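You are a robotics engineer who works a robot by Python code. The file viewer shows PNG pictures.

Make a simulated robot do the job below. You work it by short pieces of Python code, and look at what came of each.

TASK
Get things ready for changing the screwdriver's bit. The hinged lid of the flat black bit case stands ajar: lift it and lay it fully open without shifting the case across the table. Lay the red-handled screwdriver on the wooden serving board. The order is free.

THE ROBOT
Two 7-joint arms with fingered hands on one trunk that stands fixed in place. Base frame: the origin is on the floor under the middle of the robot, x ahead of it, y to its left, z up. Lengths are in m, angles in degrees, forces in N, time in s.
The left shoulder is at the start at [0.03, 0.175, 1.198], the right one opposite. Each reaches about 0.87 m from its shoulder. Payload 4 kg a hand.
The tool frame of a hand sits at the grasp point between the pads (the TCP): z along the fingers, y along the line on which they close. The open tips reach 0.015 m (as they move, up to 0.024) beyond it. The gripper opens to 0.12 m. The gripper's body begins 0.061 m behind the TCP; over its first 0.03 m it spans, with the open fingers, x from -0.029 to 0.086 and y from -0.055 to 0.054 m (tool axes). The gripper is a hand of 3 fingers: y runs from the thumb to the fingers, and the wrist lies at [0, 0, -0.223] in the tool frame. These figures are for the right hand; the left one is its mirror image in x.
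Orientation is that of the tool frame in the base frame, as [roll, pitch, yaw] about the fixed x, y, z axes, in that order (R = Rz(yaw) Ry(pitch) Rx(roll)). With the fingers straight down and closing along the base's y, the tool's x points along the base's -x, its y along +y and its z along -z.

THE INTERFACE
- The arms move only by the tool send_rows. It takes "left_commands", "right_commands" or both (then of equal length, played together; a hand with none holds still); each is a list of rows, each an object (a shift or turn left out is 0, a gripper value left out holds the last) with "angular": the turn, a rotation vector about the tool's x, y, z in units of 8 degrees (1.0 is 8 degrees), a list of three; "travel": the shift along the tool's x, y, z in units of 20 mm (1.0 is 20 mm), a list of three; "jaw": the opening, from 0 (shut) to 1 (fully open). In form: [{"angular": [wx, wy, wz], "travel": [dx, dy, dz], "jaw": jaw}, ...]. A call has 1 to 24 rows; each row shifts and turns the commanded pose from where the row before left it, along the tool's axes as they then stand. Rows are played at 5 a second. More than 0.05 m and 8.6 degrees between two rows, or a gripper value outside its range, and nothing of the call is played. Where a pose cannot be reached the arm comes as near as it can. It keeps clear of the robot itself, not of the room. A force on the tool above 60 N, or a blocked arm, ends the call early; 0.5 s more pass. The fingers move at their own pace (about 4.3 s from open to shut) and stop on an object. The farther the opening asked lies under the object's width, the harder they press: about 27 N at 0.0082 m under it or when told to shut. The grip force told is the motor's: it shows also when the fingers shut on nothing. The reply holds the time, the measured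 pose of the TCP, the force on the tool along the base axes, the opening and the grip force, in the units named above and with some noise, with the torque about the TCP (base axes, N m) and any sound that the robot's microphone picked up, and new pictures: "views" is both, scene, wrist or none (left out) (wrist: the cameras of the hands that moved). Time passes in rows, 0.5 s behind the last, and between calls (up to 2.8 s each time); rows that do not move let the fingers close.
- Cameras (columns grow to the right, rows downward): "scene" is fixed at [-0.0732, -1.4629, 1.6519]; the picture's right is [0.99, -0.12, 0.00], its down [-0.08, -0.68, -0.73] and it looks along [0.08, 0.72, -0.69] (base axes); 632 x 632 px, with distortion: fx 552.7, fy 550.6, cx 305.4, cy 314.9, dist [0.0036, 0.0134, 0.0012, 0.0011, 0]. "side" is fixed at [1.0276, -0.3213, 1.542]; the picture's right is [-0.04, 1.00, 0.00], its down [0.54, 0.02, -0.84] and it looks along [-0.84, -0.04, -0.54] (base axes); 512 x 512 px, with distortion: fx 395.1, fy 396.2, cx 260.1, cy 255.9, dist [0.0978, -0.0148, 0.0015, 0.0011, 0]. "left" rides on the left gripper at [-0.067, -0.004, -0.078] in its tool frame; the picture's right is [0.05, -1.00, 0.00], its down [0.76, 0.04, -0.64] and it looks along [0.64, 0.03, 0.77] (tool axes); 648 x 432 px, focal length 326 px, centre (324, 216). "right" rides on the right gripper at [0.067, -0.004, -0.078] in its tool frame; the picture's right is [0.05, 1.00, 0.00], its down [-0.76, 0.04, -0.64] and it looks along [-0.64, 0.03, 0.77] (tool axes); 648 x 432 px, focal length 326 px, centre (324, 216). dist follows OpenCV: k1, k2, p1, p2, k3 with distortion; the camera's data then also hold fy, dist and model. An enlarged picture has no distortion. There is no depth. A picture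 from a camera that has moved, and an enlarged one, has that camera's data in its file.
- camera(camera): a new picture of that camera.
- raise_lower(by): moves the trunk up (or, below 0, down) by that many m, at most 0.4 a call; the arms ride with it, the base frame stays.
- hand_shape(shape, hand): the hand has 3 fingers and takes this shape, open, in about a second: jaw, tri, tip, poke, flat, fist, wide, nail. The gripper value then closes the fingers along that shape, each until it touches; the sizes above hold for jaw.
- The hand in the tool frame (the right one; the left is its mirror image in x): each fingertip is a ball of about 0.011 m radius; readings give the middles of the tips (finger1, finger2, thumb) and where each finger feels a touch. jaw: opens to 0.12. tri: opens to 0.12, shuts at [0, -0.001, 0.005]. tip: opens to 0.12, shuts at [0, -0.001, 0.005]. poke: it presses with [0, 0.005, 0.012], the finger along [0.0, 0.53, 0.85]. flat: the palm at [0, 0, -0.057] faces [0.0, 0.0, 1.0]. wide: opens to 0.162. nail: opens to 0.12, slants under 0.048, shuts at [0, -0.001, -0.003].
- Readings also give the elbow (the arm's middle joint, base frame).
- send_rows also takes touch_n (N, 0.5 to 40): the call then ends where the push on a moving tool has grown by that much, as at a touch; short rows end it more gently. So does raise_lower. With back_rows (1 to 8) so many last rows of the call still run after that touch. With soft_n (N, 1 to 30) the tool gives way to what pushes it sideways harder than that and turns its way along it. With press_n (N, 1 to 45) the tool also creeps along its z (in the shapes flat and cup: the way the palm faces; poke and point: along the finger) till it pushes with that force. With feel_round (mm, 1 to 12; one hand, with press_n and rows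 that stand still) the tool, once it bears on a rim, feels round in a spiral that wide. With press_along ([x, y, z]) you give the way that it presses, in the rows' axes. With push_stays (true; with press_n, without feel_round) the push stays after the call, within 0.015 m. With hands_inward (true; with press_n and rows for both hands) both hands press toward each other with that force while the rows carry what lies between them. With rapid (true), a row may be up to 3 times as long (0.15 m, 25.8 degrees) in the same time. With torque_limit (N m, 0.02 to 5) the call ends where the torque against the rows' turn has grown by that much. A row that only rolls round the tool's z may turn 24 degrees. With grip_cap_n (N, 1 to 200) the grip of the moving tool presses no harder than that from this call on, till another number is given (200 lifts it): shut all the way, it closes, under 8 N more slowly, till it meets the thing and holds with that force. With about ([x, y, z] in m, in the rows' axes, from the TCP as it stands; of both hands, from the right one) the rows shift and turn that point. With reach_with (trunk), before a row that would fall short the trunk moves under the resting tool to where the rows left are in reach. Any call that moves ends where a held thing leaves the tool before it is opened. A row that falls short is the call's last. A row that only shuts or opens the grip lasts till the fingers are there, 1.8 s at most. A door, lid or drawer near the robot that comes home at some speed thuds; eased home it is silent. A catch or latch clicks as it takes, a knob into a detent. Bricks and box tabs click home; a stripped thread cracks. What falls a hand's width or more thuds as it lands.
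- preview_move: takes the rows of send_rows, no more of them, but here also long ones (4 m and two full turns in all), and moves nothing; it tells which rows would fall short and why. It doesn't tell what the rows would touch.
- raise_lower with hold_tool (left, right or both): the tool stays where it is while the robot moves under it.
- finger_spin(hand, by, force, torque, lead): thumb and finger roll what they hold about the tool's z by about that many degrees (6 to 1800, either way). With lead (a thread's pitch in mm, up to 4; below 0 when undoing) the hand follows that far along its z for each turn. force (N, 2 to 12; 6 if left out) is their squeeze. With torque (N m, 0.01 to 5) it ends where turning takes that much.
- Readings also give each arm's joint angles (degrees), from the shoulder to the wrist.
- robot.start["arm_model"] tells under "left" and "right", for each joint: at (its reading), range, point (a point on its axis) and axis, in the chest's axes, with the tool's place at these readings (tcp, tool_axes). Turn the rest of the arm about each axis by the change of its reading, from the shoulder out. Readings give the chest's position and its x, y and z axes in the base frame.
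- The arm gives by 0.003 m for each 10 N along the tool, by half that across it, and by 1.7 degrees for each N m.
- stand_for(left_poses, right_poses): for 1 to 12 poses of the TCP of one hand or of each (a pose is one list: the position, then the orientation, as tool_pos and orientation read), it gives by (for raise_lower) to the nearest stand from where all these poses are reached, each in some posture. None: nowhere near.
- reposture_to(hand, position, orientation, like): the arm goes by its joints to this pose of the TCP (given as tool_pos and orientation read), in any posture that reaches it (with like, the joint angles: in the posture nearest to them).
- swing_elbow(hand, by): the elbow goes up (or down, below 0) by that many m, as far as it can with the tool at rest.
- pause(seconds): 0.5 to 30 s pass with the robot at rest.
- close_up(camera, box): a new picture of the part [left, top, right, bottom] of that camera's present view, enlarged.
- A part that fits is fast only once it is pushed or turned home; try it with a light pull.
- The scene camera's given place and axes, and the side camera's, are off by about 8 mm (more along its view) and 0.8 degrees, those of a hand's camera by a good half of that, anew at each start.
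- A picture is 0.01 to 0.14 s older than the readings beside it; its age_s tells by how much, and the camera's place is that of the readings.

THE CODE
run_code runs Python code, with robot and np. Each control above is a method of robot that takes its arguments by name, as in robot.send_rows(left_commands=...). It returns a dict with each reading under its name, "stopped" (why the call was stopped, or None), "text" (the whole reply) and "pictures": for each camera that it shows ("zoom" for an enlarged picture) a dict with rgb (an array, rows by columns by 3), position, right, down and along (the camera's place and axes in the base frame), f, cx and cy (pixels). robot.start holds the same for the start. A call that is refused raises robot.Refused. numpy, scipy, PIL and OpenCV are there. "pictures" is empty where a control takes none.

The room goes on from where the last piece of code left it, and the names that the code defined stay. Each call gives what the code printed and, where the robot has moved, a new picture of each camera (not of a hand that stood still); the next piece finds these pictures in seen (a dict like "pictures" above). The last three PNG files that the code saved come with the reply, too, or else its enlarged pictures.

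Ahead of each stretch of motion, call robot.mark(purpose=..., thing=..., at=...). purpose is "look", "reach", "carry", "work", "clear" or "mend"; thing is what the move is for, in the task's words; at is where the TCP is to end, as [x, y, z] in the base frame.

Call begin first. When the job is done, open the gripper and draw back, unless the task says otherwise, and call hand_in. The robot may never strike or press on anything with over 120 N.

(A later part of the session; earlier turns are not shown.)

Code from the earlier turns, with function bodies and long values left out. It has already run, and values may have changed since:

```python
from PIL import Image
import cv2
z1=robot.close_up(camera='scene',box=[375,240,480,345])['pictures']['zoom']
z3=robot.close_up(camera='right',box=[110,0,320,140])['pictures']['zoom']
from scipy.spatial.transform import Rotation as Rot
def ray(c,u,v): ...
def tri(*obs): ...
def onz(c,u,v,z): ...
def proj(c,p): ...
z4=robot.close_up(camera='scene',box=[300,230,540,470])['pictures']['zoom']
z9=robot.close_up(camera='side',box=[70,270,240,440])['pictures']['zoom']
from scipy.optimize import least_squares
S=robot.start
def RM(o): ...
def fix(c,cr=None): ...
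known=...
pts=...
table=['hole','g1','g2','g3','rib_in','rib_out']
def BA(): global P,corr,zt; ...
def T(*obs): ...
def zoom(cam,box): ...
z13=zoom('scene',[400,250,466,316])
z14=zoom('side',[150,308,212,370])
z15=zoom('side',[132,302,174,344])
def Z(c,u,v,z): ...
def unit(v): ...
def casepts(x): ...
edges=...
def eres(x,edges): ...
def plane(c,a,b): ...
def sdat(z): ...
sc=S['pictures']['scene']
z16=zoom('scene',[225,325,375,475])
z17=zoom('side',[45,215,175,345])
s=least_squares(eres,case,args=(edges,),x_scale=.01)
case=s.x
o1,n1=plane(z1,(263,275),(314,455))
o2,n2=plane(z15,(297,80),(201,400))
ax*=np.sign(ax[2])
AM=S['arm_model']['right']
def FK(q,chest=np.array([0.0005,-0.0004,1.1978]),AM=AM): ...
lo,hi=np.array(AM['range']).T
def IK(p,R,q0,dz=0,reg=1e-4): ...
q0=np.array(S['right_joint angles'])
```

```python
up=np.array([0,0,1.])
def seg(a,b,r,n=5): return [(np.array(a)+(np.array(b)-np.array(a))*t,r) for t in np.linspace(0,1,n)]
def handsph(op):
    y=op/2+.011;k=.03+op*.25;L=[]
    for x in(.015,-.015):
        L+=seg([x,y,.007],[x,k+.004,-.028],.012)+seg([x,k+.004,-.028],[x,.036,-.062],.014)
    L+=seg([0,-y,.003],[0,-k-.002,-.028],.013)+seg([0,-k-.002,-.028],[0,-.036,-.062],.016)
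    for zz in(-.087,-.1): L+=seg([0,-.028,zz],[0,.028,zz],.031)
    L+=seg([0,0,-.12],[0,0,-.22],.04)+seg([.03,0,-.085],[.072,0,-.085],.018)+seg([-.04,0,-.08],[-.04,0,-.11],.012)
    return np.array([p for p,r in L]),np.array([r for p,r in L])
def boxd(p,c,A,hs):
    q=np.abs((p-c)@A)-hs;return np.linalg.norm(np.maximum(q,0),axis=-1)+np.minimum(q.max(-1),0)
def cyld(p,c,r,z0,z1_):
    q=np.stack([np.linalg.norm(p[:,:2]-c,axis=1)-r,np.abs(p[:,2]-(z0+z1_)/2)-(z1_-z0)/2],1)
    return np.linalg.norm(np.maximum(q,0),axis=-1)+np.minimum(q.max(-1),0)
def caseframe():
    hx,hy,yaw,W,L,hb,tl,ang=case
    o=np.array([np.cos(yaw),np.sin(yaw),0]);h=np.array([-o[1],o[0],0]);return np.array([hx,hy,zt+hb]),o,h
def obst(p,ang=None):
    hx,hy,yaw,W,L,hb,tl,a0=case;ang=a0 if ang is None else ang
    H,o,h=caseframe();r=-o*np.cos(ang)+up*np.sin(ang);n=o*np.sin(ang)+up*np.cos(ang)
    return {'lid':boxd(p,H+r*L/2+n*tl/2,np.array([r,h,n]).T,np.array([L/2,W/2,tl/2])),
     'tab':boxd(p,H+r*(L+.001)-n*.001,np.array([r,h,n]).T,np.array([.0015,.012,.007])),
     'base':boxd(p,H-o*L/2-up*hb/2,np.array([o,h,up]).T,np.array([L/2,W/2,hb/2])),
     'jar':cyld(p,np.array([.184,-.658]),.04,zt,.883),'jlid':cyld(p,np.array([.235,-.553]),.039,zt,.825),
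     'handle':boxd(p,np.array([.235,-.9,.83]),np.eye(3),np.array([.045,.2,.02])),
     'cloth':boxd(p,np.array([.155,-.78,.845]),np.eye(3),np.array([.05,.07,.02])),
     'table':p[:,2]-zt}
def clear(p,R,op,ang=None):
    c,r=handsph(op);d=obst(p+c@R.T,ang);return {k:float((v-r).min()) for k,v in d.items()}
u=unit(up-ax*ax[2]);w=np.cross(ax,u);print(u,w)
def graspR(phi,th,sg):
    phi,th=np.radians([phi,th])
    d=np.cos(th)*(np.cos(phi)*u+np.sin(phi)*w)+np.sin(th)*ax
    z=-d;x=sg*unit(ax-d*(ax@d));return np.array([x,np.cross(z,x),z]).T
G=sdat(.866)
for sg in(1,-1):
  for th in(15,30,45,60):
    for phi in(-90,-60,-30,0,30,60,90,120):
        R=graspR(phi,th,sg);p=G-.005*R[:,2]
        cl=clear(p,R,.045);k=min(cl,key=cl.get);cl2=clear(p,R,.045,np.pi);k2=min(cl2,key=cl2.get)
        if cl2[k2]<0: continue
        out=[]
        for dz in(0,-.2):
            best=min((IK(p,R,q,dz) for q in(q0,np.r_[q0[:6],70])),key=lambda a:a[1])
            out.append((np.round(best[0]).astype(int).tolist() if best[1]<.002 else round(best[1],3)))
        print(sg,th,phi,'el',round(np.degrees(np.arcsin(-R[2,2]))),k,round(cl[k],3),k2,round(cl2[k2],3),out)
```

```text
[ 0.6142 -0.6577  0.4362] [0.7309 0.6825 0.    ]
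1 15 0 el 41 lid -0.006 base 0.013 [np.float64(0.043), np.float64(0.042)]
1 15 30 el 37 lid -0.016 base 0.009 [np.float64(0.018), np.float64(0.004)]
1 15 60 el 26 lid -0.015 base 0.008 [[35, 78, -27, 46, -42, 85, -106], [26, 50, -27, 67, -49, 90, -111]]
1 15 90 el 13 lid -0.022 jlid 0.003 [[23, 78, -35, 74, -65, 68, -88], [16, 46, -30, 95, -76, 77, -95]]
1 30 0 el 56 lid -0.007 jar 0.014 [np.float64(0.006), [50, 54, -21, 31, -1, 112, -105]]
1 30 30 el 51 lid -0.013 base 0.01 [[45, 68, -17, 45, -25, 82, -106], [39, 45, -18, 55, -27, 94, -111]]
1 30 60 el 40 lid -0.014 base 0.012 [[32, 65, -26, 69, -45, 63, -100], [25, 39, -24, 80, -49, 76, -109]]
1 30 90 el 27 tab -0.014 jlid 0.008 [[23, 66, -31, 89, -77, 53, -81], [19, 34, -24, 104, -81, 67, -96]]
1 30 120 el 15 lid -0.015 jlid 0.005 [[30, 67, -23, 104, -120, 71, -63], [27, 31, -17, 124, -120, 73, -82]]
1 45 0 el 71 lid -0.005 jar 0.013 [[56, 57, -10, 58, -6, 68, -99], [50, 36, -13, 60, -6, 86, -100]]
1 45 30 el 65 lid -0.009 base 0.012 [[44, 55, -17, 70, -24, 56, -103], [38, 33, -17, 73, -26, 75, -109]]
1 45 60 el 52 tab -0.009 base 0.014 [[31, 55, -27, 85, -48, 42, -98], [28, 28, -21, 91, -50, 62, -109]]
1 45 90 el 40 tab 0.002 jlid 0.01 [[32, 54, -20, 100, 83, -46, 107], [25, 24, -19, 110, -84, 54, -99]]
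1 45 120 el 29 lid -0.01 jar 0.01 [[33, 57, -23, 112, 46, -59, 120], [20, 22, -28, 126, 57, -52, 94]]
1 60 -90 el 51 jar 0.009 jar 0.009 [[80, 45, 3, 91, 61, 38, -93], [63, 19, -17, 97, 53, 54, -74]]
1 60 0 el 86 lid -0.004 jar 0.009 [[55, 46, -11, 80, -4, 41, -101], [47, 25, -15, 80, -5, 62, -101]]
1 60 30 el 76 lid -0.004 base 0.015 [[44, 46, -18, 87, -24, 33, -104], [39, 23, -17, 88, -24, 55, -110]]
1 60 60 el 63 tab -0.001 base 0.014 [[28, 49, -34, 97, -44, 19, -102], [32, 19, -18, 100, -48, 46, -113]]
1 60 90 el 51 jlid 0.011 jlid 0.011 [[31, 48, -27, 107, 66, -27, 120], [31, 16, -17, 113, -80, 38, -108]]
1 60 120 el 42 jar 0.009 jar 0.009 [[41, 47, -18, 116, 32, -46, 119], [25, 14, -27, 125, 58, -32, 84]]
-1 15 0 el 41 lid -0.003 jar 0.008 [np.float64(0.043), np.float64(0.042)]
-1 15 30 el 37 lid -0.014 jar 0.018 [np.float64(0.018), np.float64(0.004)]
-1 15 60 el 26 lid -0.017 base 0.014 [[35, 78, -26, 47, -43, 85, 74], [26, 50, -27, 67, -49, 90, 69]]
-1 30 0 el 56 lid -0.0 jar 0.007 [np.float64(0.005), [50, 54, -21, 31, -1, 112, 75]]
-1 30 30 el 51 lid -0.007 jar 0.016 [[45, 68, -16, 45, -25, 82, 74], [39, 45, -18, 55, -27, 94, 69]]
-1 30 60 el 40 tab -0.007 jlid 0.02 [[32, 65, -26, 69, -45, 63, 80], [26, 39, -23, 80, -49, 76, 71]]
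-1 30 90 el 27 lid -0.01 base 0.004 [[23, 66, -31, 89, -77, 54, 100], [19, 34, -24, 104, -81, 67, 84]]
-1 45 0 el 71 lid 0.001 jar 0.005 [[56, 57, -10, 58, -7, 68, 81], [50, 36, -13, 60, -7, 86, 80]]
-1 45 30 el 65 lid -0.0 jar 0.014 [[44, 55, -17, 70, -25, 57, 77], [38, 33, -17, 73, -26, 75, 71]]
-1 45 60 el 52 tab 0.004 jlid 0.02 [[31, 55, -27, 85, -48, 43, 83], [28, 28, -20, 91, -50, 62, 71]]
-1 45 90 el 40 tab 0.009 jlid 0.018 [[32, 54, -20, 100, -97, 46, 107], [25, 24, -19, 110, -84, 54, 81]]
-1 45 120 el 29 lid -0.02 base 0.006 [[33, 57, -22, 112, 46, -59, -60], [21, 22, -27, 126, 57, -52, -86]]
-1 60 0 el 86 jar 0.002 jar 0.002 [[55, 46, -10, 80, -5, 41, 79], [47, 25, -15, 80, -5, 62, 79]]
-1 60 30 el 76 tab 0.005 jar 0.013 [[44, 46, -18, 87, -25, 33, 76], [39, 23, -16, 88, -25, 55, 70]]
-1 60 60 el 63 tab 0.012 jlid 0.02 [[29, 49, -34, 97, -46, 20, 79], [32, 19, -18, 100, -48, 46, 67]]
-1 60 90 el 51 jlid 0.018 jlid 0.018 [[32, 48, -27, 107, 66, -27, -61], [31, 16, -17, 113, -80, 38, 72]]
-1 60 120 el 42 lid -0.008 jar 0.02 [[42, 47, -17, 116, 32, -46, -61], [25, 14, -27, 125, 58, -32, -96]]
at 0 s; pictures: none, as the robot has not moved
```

```python
from scipy.spatial.transform import Slerp
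from scipy.interpolate import CubicSpline
cmd=[np.array([0.3336,-0.4316,1.1455]),RM([180,0,180])]
def rows_for(poses,jaws=None,start=None):
    p,R=cmd if start is None else start;rows=[]
    for i,(p2,R2) in enumerate(poses):
        r={'travel':(R.T@(p2-p)/.02).tolist(),'angular':(np.degrees(Rot.from_matrix(R.T@R2).as_rotvec())/8).tolist()}
        if jaws is not None and jaws[i] is not None: r['jaw']=float(jaws[i])
        rows.append(r);p,R=p2,R2
    return rows
def show(r):
    for k in('t','stopped','right_tool_pos','right_orientation','right_wrist_force','right_moment','right_grip_width','right_grasp_force','right_fingertips','right_joint angles','chest position'):print(k,r.get(k))
    for l in r['text'].split('\n'):
        if any(s in l for s in('touch','sound','mean','short','heard')):print('  >',l)
def go(poses,jaws=None,**kw):
    global last
    last=r=robot.send_rows(right_commands=rows_for(poses,jaws),**kw)
    if r['stopped']: cmd[:]=[np.array(r['right_tool_pos']),RM(r['right_orientation'])]
    else: cmd[:]=list(poses[-1])
    show(r);print('err mm',(np.array(r['right_tool_pos'])-cmd[0])*1000,'deg',np.degrees(Rot.from_matrix(RM(r['right_orientation'])@cmd[1].T).as_rotvec()))
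    return r
def ease(t): return .5-.5*np.cos(np.pi*np.clip(t,0,1))
def trap(t,a=.25):
    t=np.clip(t,0,1);v=1/(1-a)
    return np.where(t<a,v*t*t/(2*a),np.where(t>1-a,1-v*(1-t)**2/(2*a),v*(t-a/2)))
def bez(P_,t):
    P_=[np.array(p,float) for p in P_]
    while len(P_)>1:P_=[a+(b-a)*t for a,b in zip(P_,P_[1:])]
    return P_[0]
def slerp(A,B,t): return A@Rot.from_rotvec(Rot.from_matrix(A.T@B).as_rotvec()*t).as_matrix()
def eul(R): return Rot.from_matrix(R).as_euler('xyz',degrees=True)
BALL=np.array([0,-.001,.003])
def pokeR(tilt):
    H,o,h=caseframe();t=np.radians(tilt);z=o*np.sin(t)-up*np.cos(t);y=o*np.cos(t)+up*np.sin(t)
    return np.array([np.cross(y,z),y,z]).T
def lidpose(a,rho,off,tilt,s=.029):
    H,o,h=caseframe();a=np.radians(a);r=-o*np.cos(a)+up*np.sin(a);n=o*np.sin(a)+up*np.cos(a)
    R=pokeR(tilt);return H+s*h+rho*r-off*n-R@BALL,R
pre=lidpose(30.8,.100,.014,25)
q=q0
for ps in[pre,lidpose(30.8,.066,.016,25),lidpose(60,.064,.011,22),lidpose(90,.06,.01,18),lidpose(135,.058,.01,10),lidpose(180,.056,.008,5)]:
    q,e=IK(*ps,q);print(ps[0],eul(ps[1]),np.round(q),round(e,4))
N=15
path=[(bez([cmd[0],pre[0]+[-.01,0,.09],pre[0]],trap(t)),slerp(cmd[1],pre[1],trap(t/.9))) for t in np.arange(1,N+1)/N]
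print(robot.preview_move(right_commands=rows_for(path+[lidpose(30.8,.066,.016,25),lidpose(90,.06,.01,18),lidpose(135,.058,.01,10),lidpose(180,.056,.008,5)]))['text'])
```

```text
[ 0.2647 -0.5389  0.8703] [155.       0.     109.7259] [  84.   38.   17.  107.   24.   20. -118.] 0.0
[ 0.2913 -0.5294  0.8512] [155.       0.     109.7259] [  80.   42.   16.  105.   25.   17. -116.] 0.0
[ 0.3134 -0.5215  0.8811] [158.       0.     109.7259] [  70.   37.   10.  107.   23.   19. -107.] 0.0
[ 0.3433 -0.5108  0.8912] [162.       0.     109.7259] [ 56.  36.   0. 105.  20.  19. -96.] 0.0
[ 0.3851 -0.4958  0.8792] [170.       0.     109.7259] [ 37.  41. -15.  99.  14.  23. -80.] 0.0
[ 0.4061 -0.4883  0.8391] [175.       0.     109.7259] [ 30.  51. -21.  91.  13.  24. -73.] 0.0
every row is in reach
right fingertips at the last pose, as now bent (base frame): [[0.467, -0.45, 0.84], [0.477, -0.478, 0.84], [0.339, -0.512, 0.83]]
at 0 s; pictures: scene, side
```

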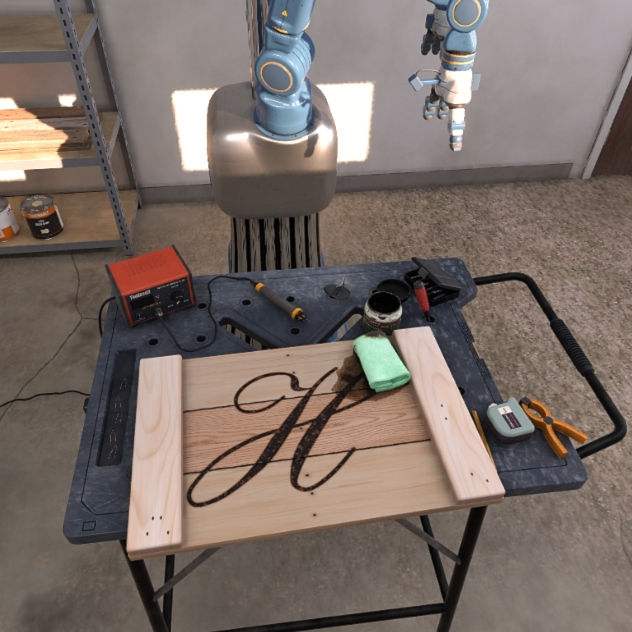

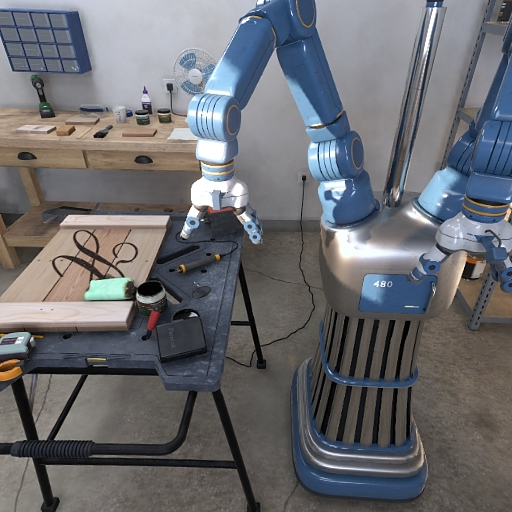

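```python
robot.mark(purpose='reach',thing='hinged lid of the bit case',at=lidpose(30.8,.066,.016,25)[0].round(3).tolist())
r=robot.hand_shape(shape='poke',hand='right');show(r)
z18=zoom('side',[175,170,265,260]);z19=zoom('scene',[395,55,495,155])
```

```text
t 1.6
stopped None
right_tool_pos [0.3338, -0.4319, 1.1459]
right_orientation [180.0, 0.1, -180.0]
right_wrist_force [-0.8, 0.7, -1.3]
right_moment [0.01, 0.01, -0.01]
right_grip_width 0.0001
right_grasp_force 0.1
right_fingertips [[0.0152, 0.0255, -0.0156], [-0.0146, 0.025, -0.015], [0.0004, 0.0, 0.0009]]
right_joint angles [25.5, 3.5, -5.8, 108.7, -19.7, 58.7, -112.2]
chest position [0.0005, -0.0005, 1.1978]
at 2 s; pictures: scene, right, side, 022_zoom.png, 023_zoom.png
```

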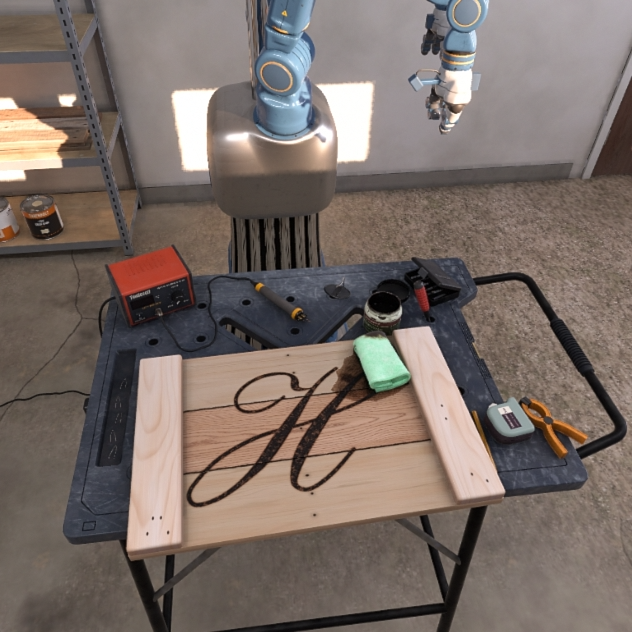

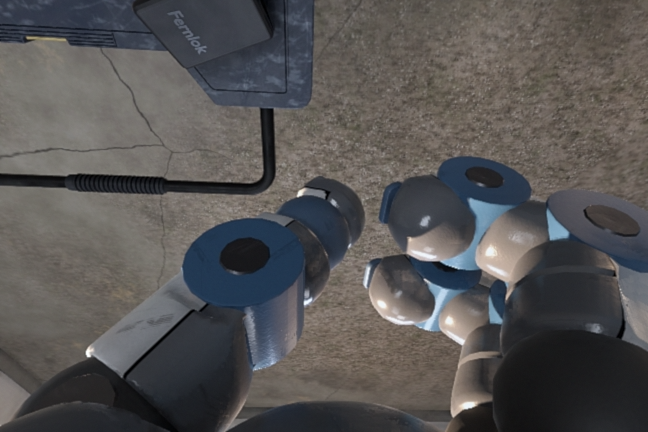

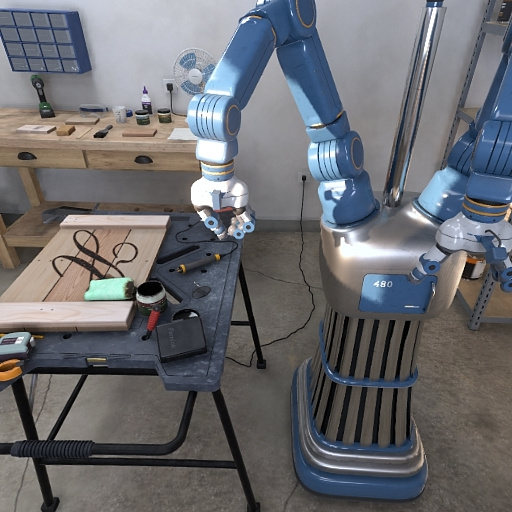

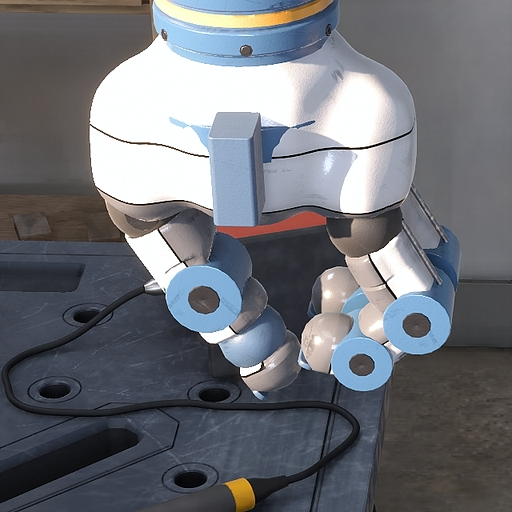

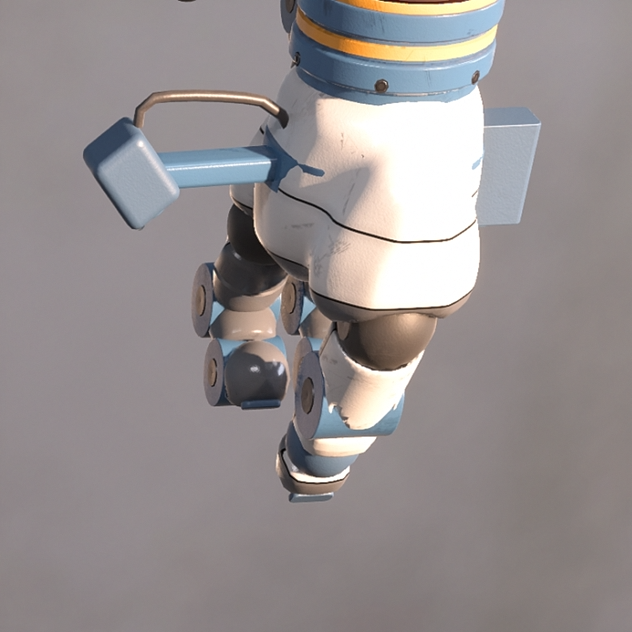

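```python
pr,Rr=np.array(r['right_tool_pos']),RM(r['right_orientation'])
def toT(p): return Rr.T@(p-pr)
print('fin top',toT(T((z18,213,126),(z19,541,122))[0]),'fin bottom',toT(T((z18,217,226),(z19,522,223))[0]))
def onx(c,u_,v,x):
    o,d=ray(fix(c),u_,v);o=toT(o);d=Rr.T@d;return o+d*(x-o[0])/d[0]
print('knuckles',onx(z18,362,364,-.027),onx(z18,417,325,-.028),onx(z18,204,300,-.016))
BALL=np.array([0,0,.001])
def pokesph():
    L=[]
    for x in(.015,-.015):
        L+=seg([x,.025,-.0153],[x,.038,-.009],.0115,3)+seg([x,.038,-.009],[x,.057,-.025],.013,3)+seg([x,.057,-.025],[x,.036,-.062],.014)
    L+=seg([0,-.008,-.011],[0,-.023,-.032],.0115,3)+seg([0,-.023,-.032],[0,-.04,-.064],.016)
    for zz in(-.087,-.1): L+=seg([0,-.028,zz],[0,.028,zz],.033)
    L+=seg([0,0,-.12],[0,0,-.15],.035,2)+seg([0,0,-.18],[0,0,-.24],.05)+seg([.03,0,-.085],[.072,0,-.085],.018)+seg([-.046,0,-.08],[-.046,0,-.11],.011)
    return np.array([p for p,r in L]),np.array([r for p,r in L])
sdtop=P['sdtop']
def sdd(p):
    t=np.clip((p-sdtop)@ax,-.1,-.006);return np.linalg.norm(p-sdtop-t[:,None]*ax,axis=1)-.011
def pclear(p,R,a):
    c,r_=pokesph();c=p+c@R.T;d=obst(c,np.radians(a));d['sd']=sdd(c);return {k:round(float((v-r_).min())*1000) for k,v in d.items()}
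q=q0
for a,rho,off,t in[(30.8,.115,.005,55),(30.8,.1,.014,55),(30.8,.077,.015,55),(30.8,.077,.011,55),(45,.075,.011,54),(60,.073,.011,52),(90,.07,.011,45),(135,.066,.01,32),(180,.062,.007,18)]:
    ps=lidpose(a,rho,off,t,.034);q,e=IK(*ps,q);print(a,ps[0],np.round(q),round(e,4),pclear(*ps,a))
pre=lidpose(30.8,.104,.012,55,.034)
N=19
path=[(bez([cmd[0],pre[0]+[-.035,.01,.07],pre[0]],trap(t)),slerp(cmd[1],pre[1],trap(t/.92))) for t in np.arange(1,N+1)/N]
for ps in path[-7:]:print(ps[0],pclear(*ps,30.8))
print(max(np.linalg.norm(x['angular'])*8 for x in rows_for(path)),max(np.linalg.norm(x['travel'])*20 for x in rows_for(path)))
print(robot.preview_move(right_commands=rows_for(path+[lidpose(30.8,.077,.015,55,.034),lidpose(90,.07,.01,45,.034),lidpose(135,.066,.01,32,.034),lidpose(180,.062,.008,18,.034)]))['text'])
```

```text
fin top [-0.0498 -0.0043 -0.108 ] fin bottom [-0.0516 -0.0042 -0.0759]
knuckles [-0.027   0.0379 -0.0125] [-0.028   0.0571 -0.0286] [-0.016  -0.0167 -0.0302]
30.8 [ 0.2548 -0.5372  0.8832] [  91.   47.   10.  100.   61.   52. -160.] 0.0 {'lid': 38, 'tab': 37, 'base': 55, 'jar': 26, 'jlid': 42, 'handle': 114, 'cloth': 114, 'table': 56, 'sd': 52}
30.8 [ 0.2626 -0.5344  0.8678] [  90.   49.   10.   99.   61.   51. -161.] 0.0 {'lid': 21, 'tab': 20, 'base': 38, 'jar': 22, 'jlid': 26, 'handle': 108, 'cloth': 110, 'table': 40, 'sd': 40}
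30.8 [ 0.2807 -0.5279  0.8551] [  89.   51.   11.   98.   63.   48. -162.] 0.0 {'lid': 2, 'tab': 2, 'base': 17, 'jar': 25, 'jlid': 14, 'handle': 107, 'cloth': 110, 'table': 28, 'sd': 23}
30.8 [ 0.2827 -0.5272  0.8586] [  88.   51.   11.   99.   63.   48. -162.] 0.0 {'lid': 4, 'tab': 4, 'base': 20, 'jar': 26, 'jlid': 17, 'handle': 109, 'cloth': 112, 'table': 31, 'sd': 24}
45 [ 0.293  -0.5235  0.8739] [  87.   48.   12.  101.   64.   47. -161.] 0.0 {'lid': 6, 'tab': 5, 'base': 34, 'jar': 36, 'jlid': 33, 'handle': 121, 'cloth': 125, 'table': 47, 'sd': 30}
60 [ 0.3069 -0.5185  0.8863] [  85.   45.   12.  104.   65.   43. -159.] 0.0 {'lid': 8, 'tab': 7, 'base': 44, 'jar': 51, 'jlid': 47, 'handle': 134, 'cloth': 138, 'table': 61, 'sd': 41}
90 [ 0.34   -0.5067  0.8987] [  77.   40.   11.  107.   65.   34. -153.] 0.0 {'lid': 10, 'tab': 8, 'base': 61, 'jar': 87, 'jlid': 71, 'handle': 156, 'cloth': 166, 'table': 78, 'sd': 58}
135 [ 0.3878 -0.4895  0.8826] [  58.   40.    2.  104.   59.   23. -135.] 0.0 {'lid': 12, 'tab': 8, 'base': 54, 'jar': 136, 'jlid': 92, 'handle': 179, 'cloth': 207, 'table': 65, 'sd': 88}
180 [ 0.4091 -0.4819  0.836 ] [  36.   49.  -18.   97.   50.   21. -114.] 0.0 {'lid': 4, 'tab': 12, 'base': 27, 'jar': 163, 'jlid': 93, 'handle': 190, 'cloth': 230, 'table': 21, 'sd': 107}
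[ 0.2518 -0.5247  0.9158] {'lid': 55, 'tab': 60, 'base': 85, 'jar': 57, 'jlid': 80, 'handle': 139, 'cloth': 138, 'table': 94, 'sd': 70}
[ 0.2523 -0.5287  0.9019] {'lid': 47, 'tab': 52, 'base': 72, 'jar': 43, 'jlid': 64, 'handle': 128, 'cloth': 129, 'table': 78, 'sd': 64}
[ 0.2541 -0.5317  0.89  ] {'lid': 41, 'tab': 43, 'base': 61, 'jar': 33, 'jlid': 50, 'handle': 120, 'cloth': 122, 'table': 64, 'sd': 59}
[ 0.2563 -0.5335  0.8814] {'lid': 35, 'tab': 35, 'base': 52, 'jar': 27, 'jlid': 41, 'handle': 116, 'cloth': 117, 'table': 54, 'sd': 52}
[ 0.2584 -0.5345  0.8758] {'lid': 30, 'tab': 29, 'base': 46, 'jar': 25, 'jlid': 34, 'handle': 112, 'cloth': 113, 'table': 48, 'sd': 48}
[ 0.2598 -0.5351  0.8726] {'lid': 26, 'tab': 26, 'base': 43, 'jar': 23, 'jlid': 31, 'handle': 110, 'cloth': 111, 'table': 45, 'sd': 45}
[ 0.2604 -0.5352  0.8715] {'lid': 25, 'tab': 24, 'base': 42, 'jar': 23, 'jlid': 30, 'handle': 109, 'cloth': 110, 'table': 44, 'sd': 44}
6.636114870251169 28.86924221074528
every row is in reach
right fingertips at the last pose, as now bent (base frame): [[0.422, -0.46, 0.86], [0.432, -0.489, 0.859], [0.409, -0.481, 0.836]]
at 2 s; pictures: scene, side
```

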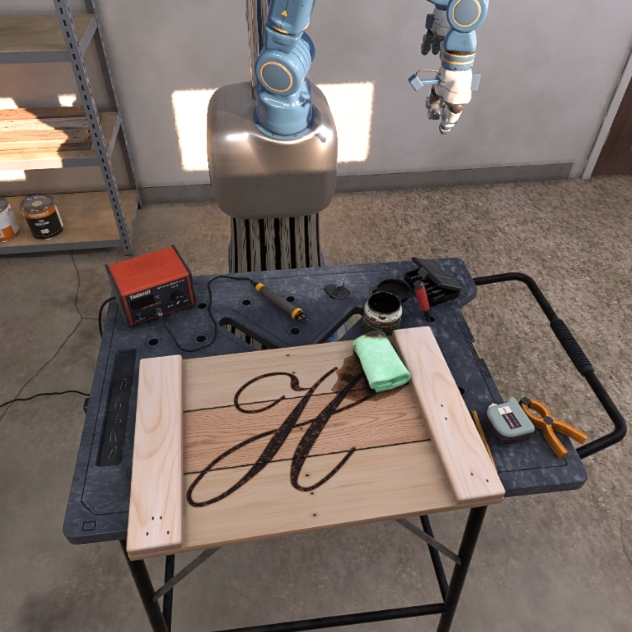

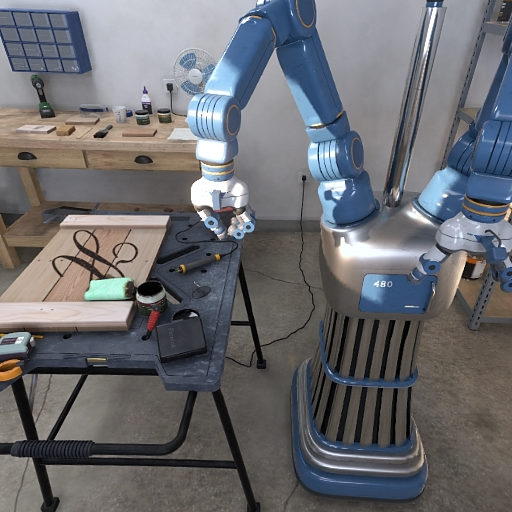

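```python
robot.mark(purpose='reach',thing='hinged lid of the bit case',at=lidpose(30.8,.077,.014,55,.034)[0].round(3).tolist())
r=go(path)
z20=zoom('scene',[365,225,470,330]);z21=zoom('side',[135,275,225,365])
w1=robot.camera(camera='right')['pictures']['right'];w1['cam']='right';r_w1=r
```

```text
t 5.9
stopped None
right_tool_pos [0.2599, -0.5344, 0.871]
right_orientation [125.0, -0.1, 109.7]
right_wrist_force [-0.2, 0.2, 0.7]
right_moment [-0.02, 0.01, -0.01]
right_grip_width 0.0001
right_grasp_force 0.1
right_fingertips [[0.0161, 0.0285, -0.017], [-0.0156, 0.0278, -0.0172], [0.0004, -0.001, 0.003]]
right_joint angles [81.5, 47.9, -1.9, 99.3, 68.8, 57.6, -164.6]
chest position [0.0004, -0.0007, 1.1978]
err mm [-0.4525  0.8086 -0.5328] deg [ 0.0941  0.0337 -0.0259]
at 6 s; pictures: scene, right, side, 028_zoom.png, 029_zoom.png
```

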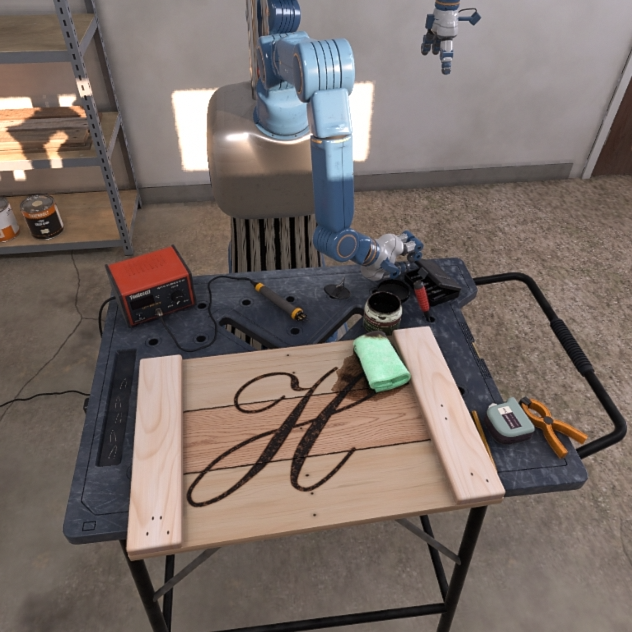

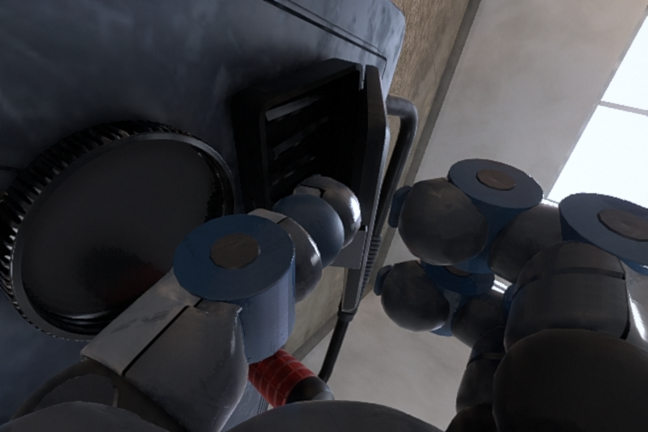

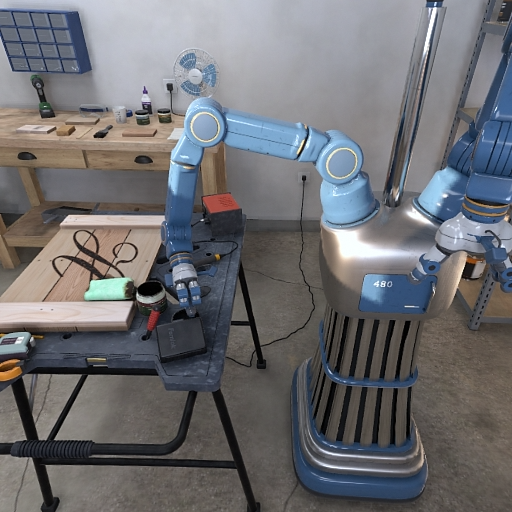

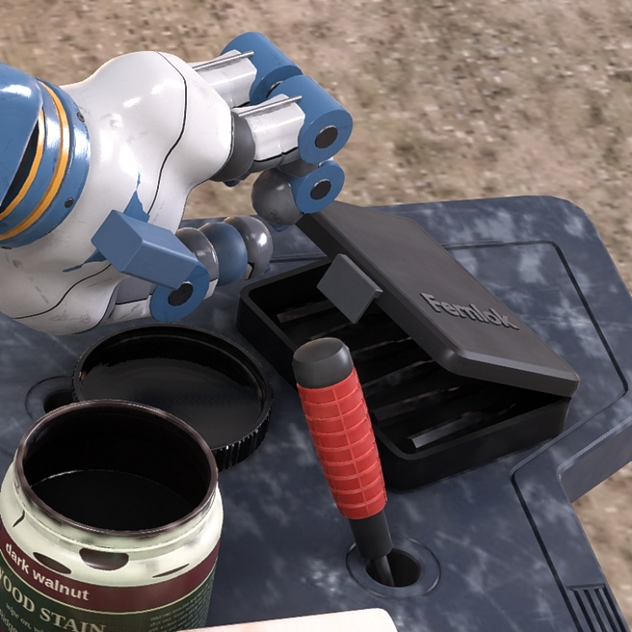

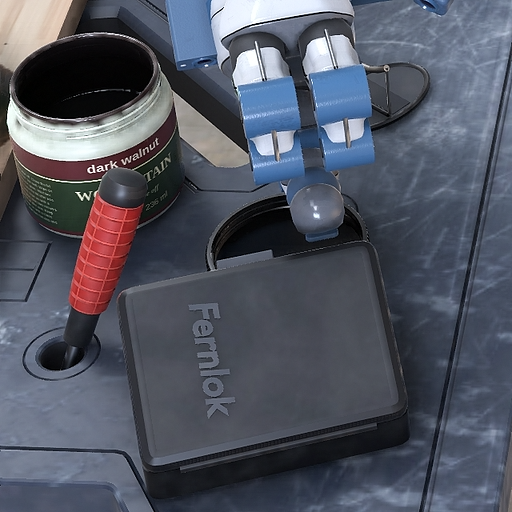

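```python
BALL=np.array([0,-.001,.003])
pr,Rr=np.array(r['right_tool_pos']),RM(r['right_orientation'])
pm=(pr+cmd[0])/2
print(proj(fix(z21),pm+Rr@BALL),proj(fix(z20),pm+Rr@BALL),proj(fix(w1),pm+Rr@BALL))
z22=zoom('right',[200,30,500,330])
def overlay(c,x,name,gamma=.55,sc=1.5,extra=[]):
    im=(255*(c['rgb']/255.)**gamma).astype(np.uint8);im=cv2.resize(im,None,fx=sc,fy=sc,interpolation=cv2.INTER_CUBIC)
    d=casepts(x);fc=fix(c)
    def L(a,b,col):
        A=(proj(fc,d[a])*sc*16).astype(int);B=(proj(fc,d[b])*sc*16).astype(int);cv2.line(im,tuple(A.tolist()),tuple(B.tolist()),col,1,cv2.LINE_AA,4)
    for pf,col in(('bb',(0,255,0)),('bt',(0,255,0)),('lb',(255,255,0)),('lt',(255,80,80))):
        for a,b in(('hm','hp'),('hp','fp'),('fp','fm'),('fm','hm')):L(pf+a,pf+b,col)
    for p in extra: cv2.circle(im,tuple((proj(fc,p)*sc).astype(int).tolist()),3,(0,255,255),-1)
    Image.fromarray(im).save(name)
overlay(z22,case,'o1.png');overlay(z20,case,'o2.png',extra=[pm+Rr@BALL]);overlay(z21,case,'o3.png',.8,extra=[pm+Rr@BALL])
```

```text
[317.8778 211.3859] [242.183  251.1928] [328.9538 215.6339]
at 6 s; pictures: o1.png, o2.png, o3.png
```

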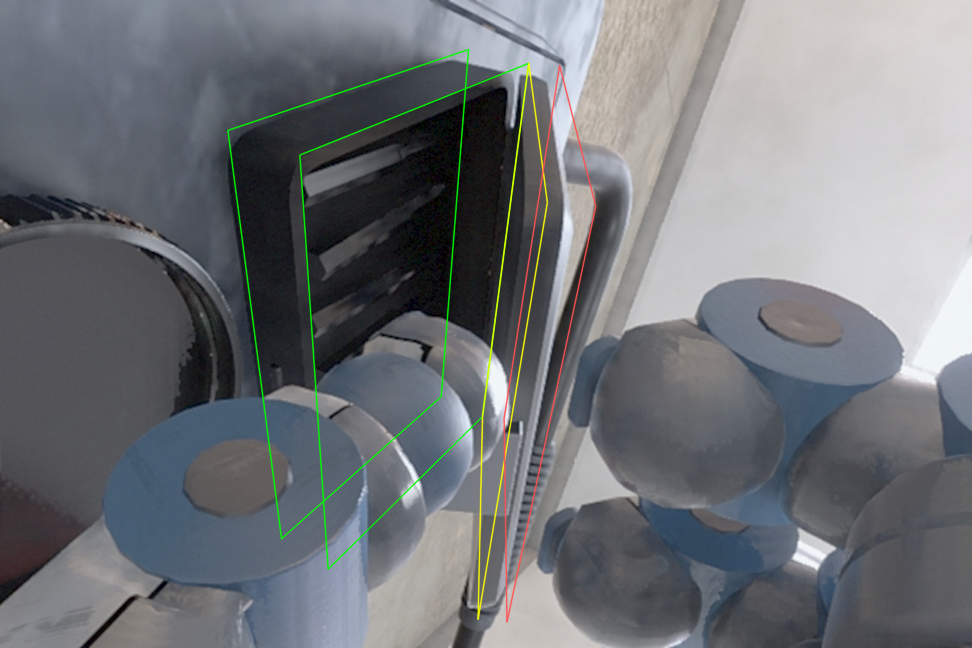

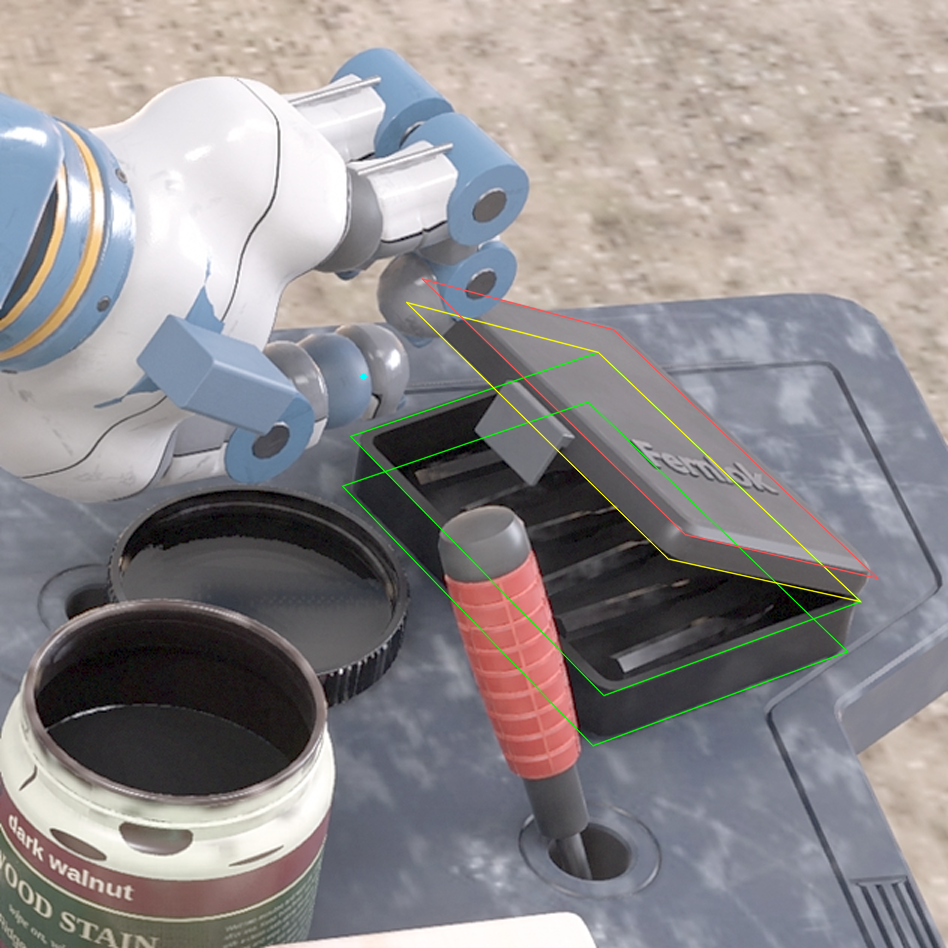

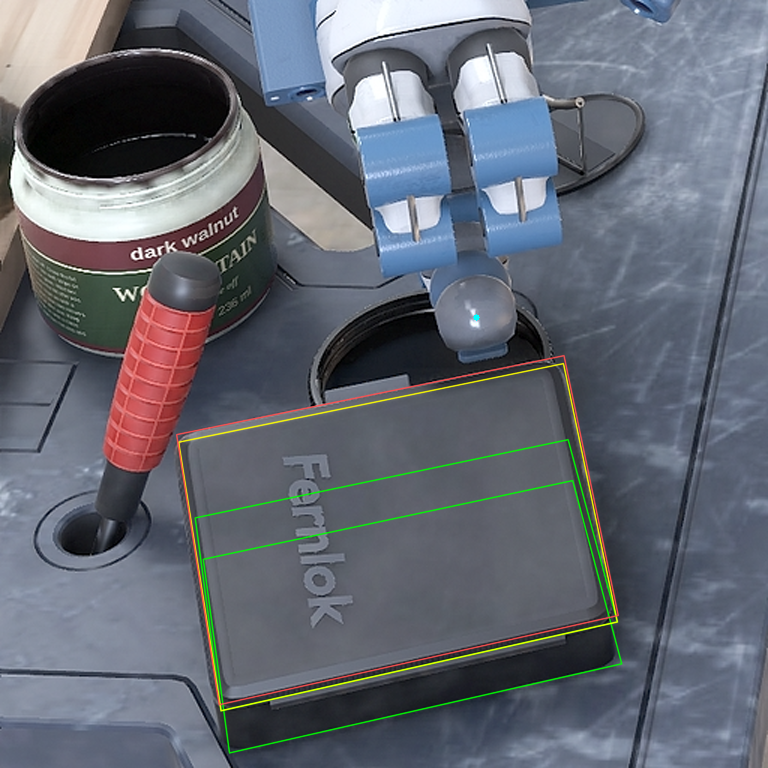

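```python
b=pm+Rr@BALL
known+= [(b,z21,317.5,209)]*2+[(b,z20,243,246.5)]*2+[(pr+Rr@BALL,z22,424/1.5,396/1.5)]*4
known+= [(pr+Rr@np.array([.0153,.028,-.017]),z22,686/1.5,412/1.5),(pr+Rr@np.array([-.0153,.028,-.017]),z22,628/1.5,571/1.5)]
pts['g1'].append((z22,562/1.5,64/1.5))
BA()
k=lambda L:[(a/1.5,b/1.5) for a,b in L]
edges2=edges+[(z22,'bbfp','bbhp',k([(270,119),(440,62)])),(z22,'bbfp','bbfm',k([(232,170),(258,385)])),(z22,'btfp','btfm',k([(290,180),(305,370)])),
 (z22,'lbfp','lbfm',k([(527,240),(510,400),(474,580)])),(z22,'ltfp','ltfm',k([(565,260),(540,420),(506,590)])),(z22,'lbhp','lbfp',k([(520,85),(527,170)]))]
def casepts2(x):
    d=casepts(x[:8]);yaw,ang=x[2],x[7];o=np.array([np.cos(yaw),np.sin(yaw),0]);r=-o*np.cos(ang)+up*np.sin(ang)
    for k_ in d: d[k_]=d[k_]+(x[8]*r if k_[0]=='l' else -x[8]*o)
    return d
def eres2(x,edges):
    d=casepts2(x);r=[]
    for c,a,b,uv in edges:
        fc=fix(c);A=proj(fc,d[a]);B=proj(fc,d[b]);t=unit(B-A);nn=np.array([-t[1],t[0]])
        for q in uv: r.append((np.array(q)-A)@nn/c['f']*np.linalg.norm(d[a]-fc['position'])*1000)
    return np.array(r)
s=least_squares(eres2,np.r_[case,.001],args=(edges2,),x_scale=.01);print(s.x,np.degrees(s.x[[2,7]]),np.round(s.fun,1))
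print(case)
c2=s.x
for uv in[(138,408),(422,346)]: print(Z(z14,*uv,zt+c2[5]+.001))
```

```text
corr [[-0.0019  0.0073 -0.0129]
 [-0.0025 -0.0025 -0.0029]
 [ 0.0005 -0.0006 -0.0002]] [[-0.4308  0.0782  0.0684]
 [-0.2839  0.0436  0.0899]
 [ 0.0689  0.0234  0.1681]] zt 0.8088644664561292 rms 0.5980661775880233
[ 0.3  0.2  0.  -0.1 -0.9 -0.3  1.1  0.  -0.4 -0.1 -0.3 -1.4 -0.1  0.4
 -0.4 -0.4  0.   0.1  0.   0.1  0.3  0.3  0.3  0.3  0.1 -0.1  0.1 -0.1
  0.1 -0.1  0.1 -0.1  0.1  0.1 -0.4  0.8  0.3  0.4  0.3 -0.3  0.4  0.1
  0.2 -0.4 -0.2 -1.9  0.4 -0.8  0.2  0.3  0.7  0.9 -0.   0.1  0.4 -0.8
 -2.9 -0.1  1.1  0.1 -0.5 -0.4 -0.9 -0.7  0.2 -0.3  0.   0.1 -0.1 -0.3
  0.2  0.9  0.4 -0.  -0.4 -0.2 -0.4 -0.   1.   0.2  0.1  1.   0.4  0.3
  0.1 -2.   0.3  0.6  0.6  0.  -0.2 -2.7 -0.7 -0.7 -0.6  0.6 -0.1 -0.1
 -0.1  0.1  0.2  0.2  0.2 -0.2  0.5  0.5  0.4 -0.5 -0.1 -0.1 -0.1  0.1
 -0.2 -0.2 -0.2  0.2 -0.3 -0.3 -0.3  0.2 -0.2  0.  -0.   0.4  0.2]
sdtop [ 0.2657 -0.6176  0.8881]
hole [ 0.2963 -0.6502  0.8088]
g1 [ 0.4133 -0.474   0.8089]
g2 [ 0.4134 -0.5655  0.8086]
g3 [ 0.3544 -0.6055  0.8087]
rib_in [ 0.3559 -0.6677  0.8091]
rib_out [ 0.3697 -0.6675  0.8089]
y1 [ 0.3672 -0.7259  0.8045]
y2 [ 0.367  -0.7692  0.8053]
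tab1 [ 0.303  -0.5702  0.8731]
tab2 [ 0.295  -0.5475  0.873 ]
b1 [-0.0245 -0.7357  0.8275]
b2 [-0.0174 -0.783   0.8274]
b3 [-0.0184 -0.9129  0.8286]
b4 [-0.0427 -0.8393  0.8282]
b5 [ 0.0665 -0.9651  0.8278]
h2 [-0.0024 -0.6512  0.809 ]
[ 0.365  -0.5345  0.3376  0.1106  0.0777  0.0173  0.0067  0.5345  0.0028] [19.3414 30.625 ] [ 0.1 -0.   0.3 -1.  -0.2 -0.9 -0.5 -1.2 -0.5 -1.3 -1.1 -1.2 -1.8  1.
  0.1  0.9 -0.2 -0.8 -1.3  0.1 -0.6 -0.5 -0.5  2.1  1.8  0.1  0.   1.7
  2.  -0.6 -0.2 -0.3 -1.8 -1.4 -1.8  1.3  0.8 -2.6 -1.8 -0.7 -0.8 -0.7
 -1.9 -0.5 -0.7 -1.7 -1.5 -0.3 -0.3]
[ 0.3625 -0.5347  0.3443  0.111   0.0783  0.0169  0.0073  0.5377]
[ 0.3786 -0.5737  0.8272]
[ 0.3514 -0.496   0.8272]
at 6 s; pictures: none, as the robot has not moved
```

```python
case=np.array([0.365,-0.5347,0.3376,0.1106,0.0805,0.0178,0.007,np.radians(30.3)])
SS=.032
p_in=lidpose(30.3,.0755,.0145,55,SS)
mid=lidpose(30.3,.092,.0155,55,SS)
path=[(bez([cmd[0],mid[0],p_in[0]],t),slerp(cmd[1],p_in[1],t)) for t in(.12,.38,.66,.88,1)]
r=go(path)
robot.mark(purpose='work',thing='hinged lid of the bit case',at=lidpose(180,.064,.01,18,SS)[0].round(3).tolist())
def arc(a):
    return lidpose(a,np.interp(a,[30,60,90,135,185],[.0755,.074,.071,.067,.064]),.011,np.interp(a,[30,45,60,90,135,185],[55,54,52,45,32,17]),SS)
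r=go([arc(a) for a in(29.5,32,35.5,39.5,44,48.5,53,57,60)])
z23=zoom('scene',[375,240,480,345]);z24=zoom('side',[130,285,220,375])
```

```text
t 7.3
stopped None
right_tool_pos [0.2838, -0.5284, 0.8537]
right_orientation [125.2, -0.1, 109.3]
right_wrist_force [0.2, -0.3, 0.2]
right_moment [0.04, 0.02, -0.01]
right_grip_width 0.0001
right_grasp_force 0.1
right_fingertips [[0.0161, 0.0285, -0.017], [-0.0156, 0.0278, -0.0172], [0.0004, -0.001, 0.003]]
right_joint angles [79.8, 50.7, -0.2, 98.0, 71.3, 54.8, -165.3]
chest position [0.0005, -0.0006, 1.1978]
err mm [-0.4139  0.7447 -1.0769] deg [ 0.0282  0.2218 -0.0429]
t 9.5
stopped None
right_tool_pos [0.3094, -0.5203, 0.8878]
right_orientation [128.0, -0.3, 109.2]
right_wrist_force [-0.9, 0.1, -1.4]
right_moment [-0.01, -0.01, 0.0]
right_grip_width 0.0001
right_grasp_force 0.0
right_fingertips [[0.0161, 0.0285, -0.017], [-0.0156, 0.0278, -0.0172], [0.0004, -0.001, 0.003]]
right_joint angles [75.7, 43.9, 0.2, 103.6, 72.3, 49.7, -161.8]
chest position [0.0004, -0.0005, 1.1978]
  > right_touch: [-, -, [-0.0001, 0.0103, 0.0048]]
err mm [ 0.5488  0.196  -0.0853] deg [ 0.2832  0.099  -0.1431]
at 10 s; pictures: scene, right, side, 035_zoom.png, 036_zoom.png
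```

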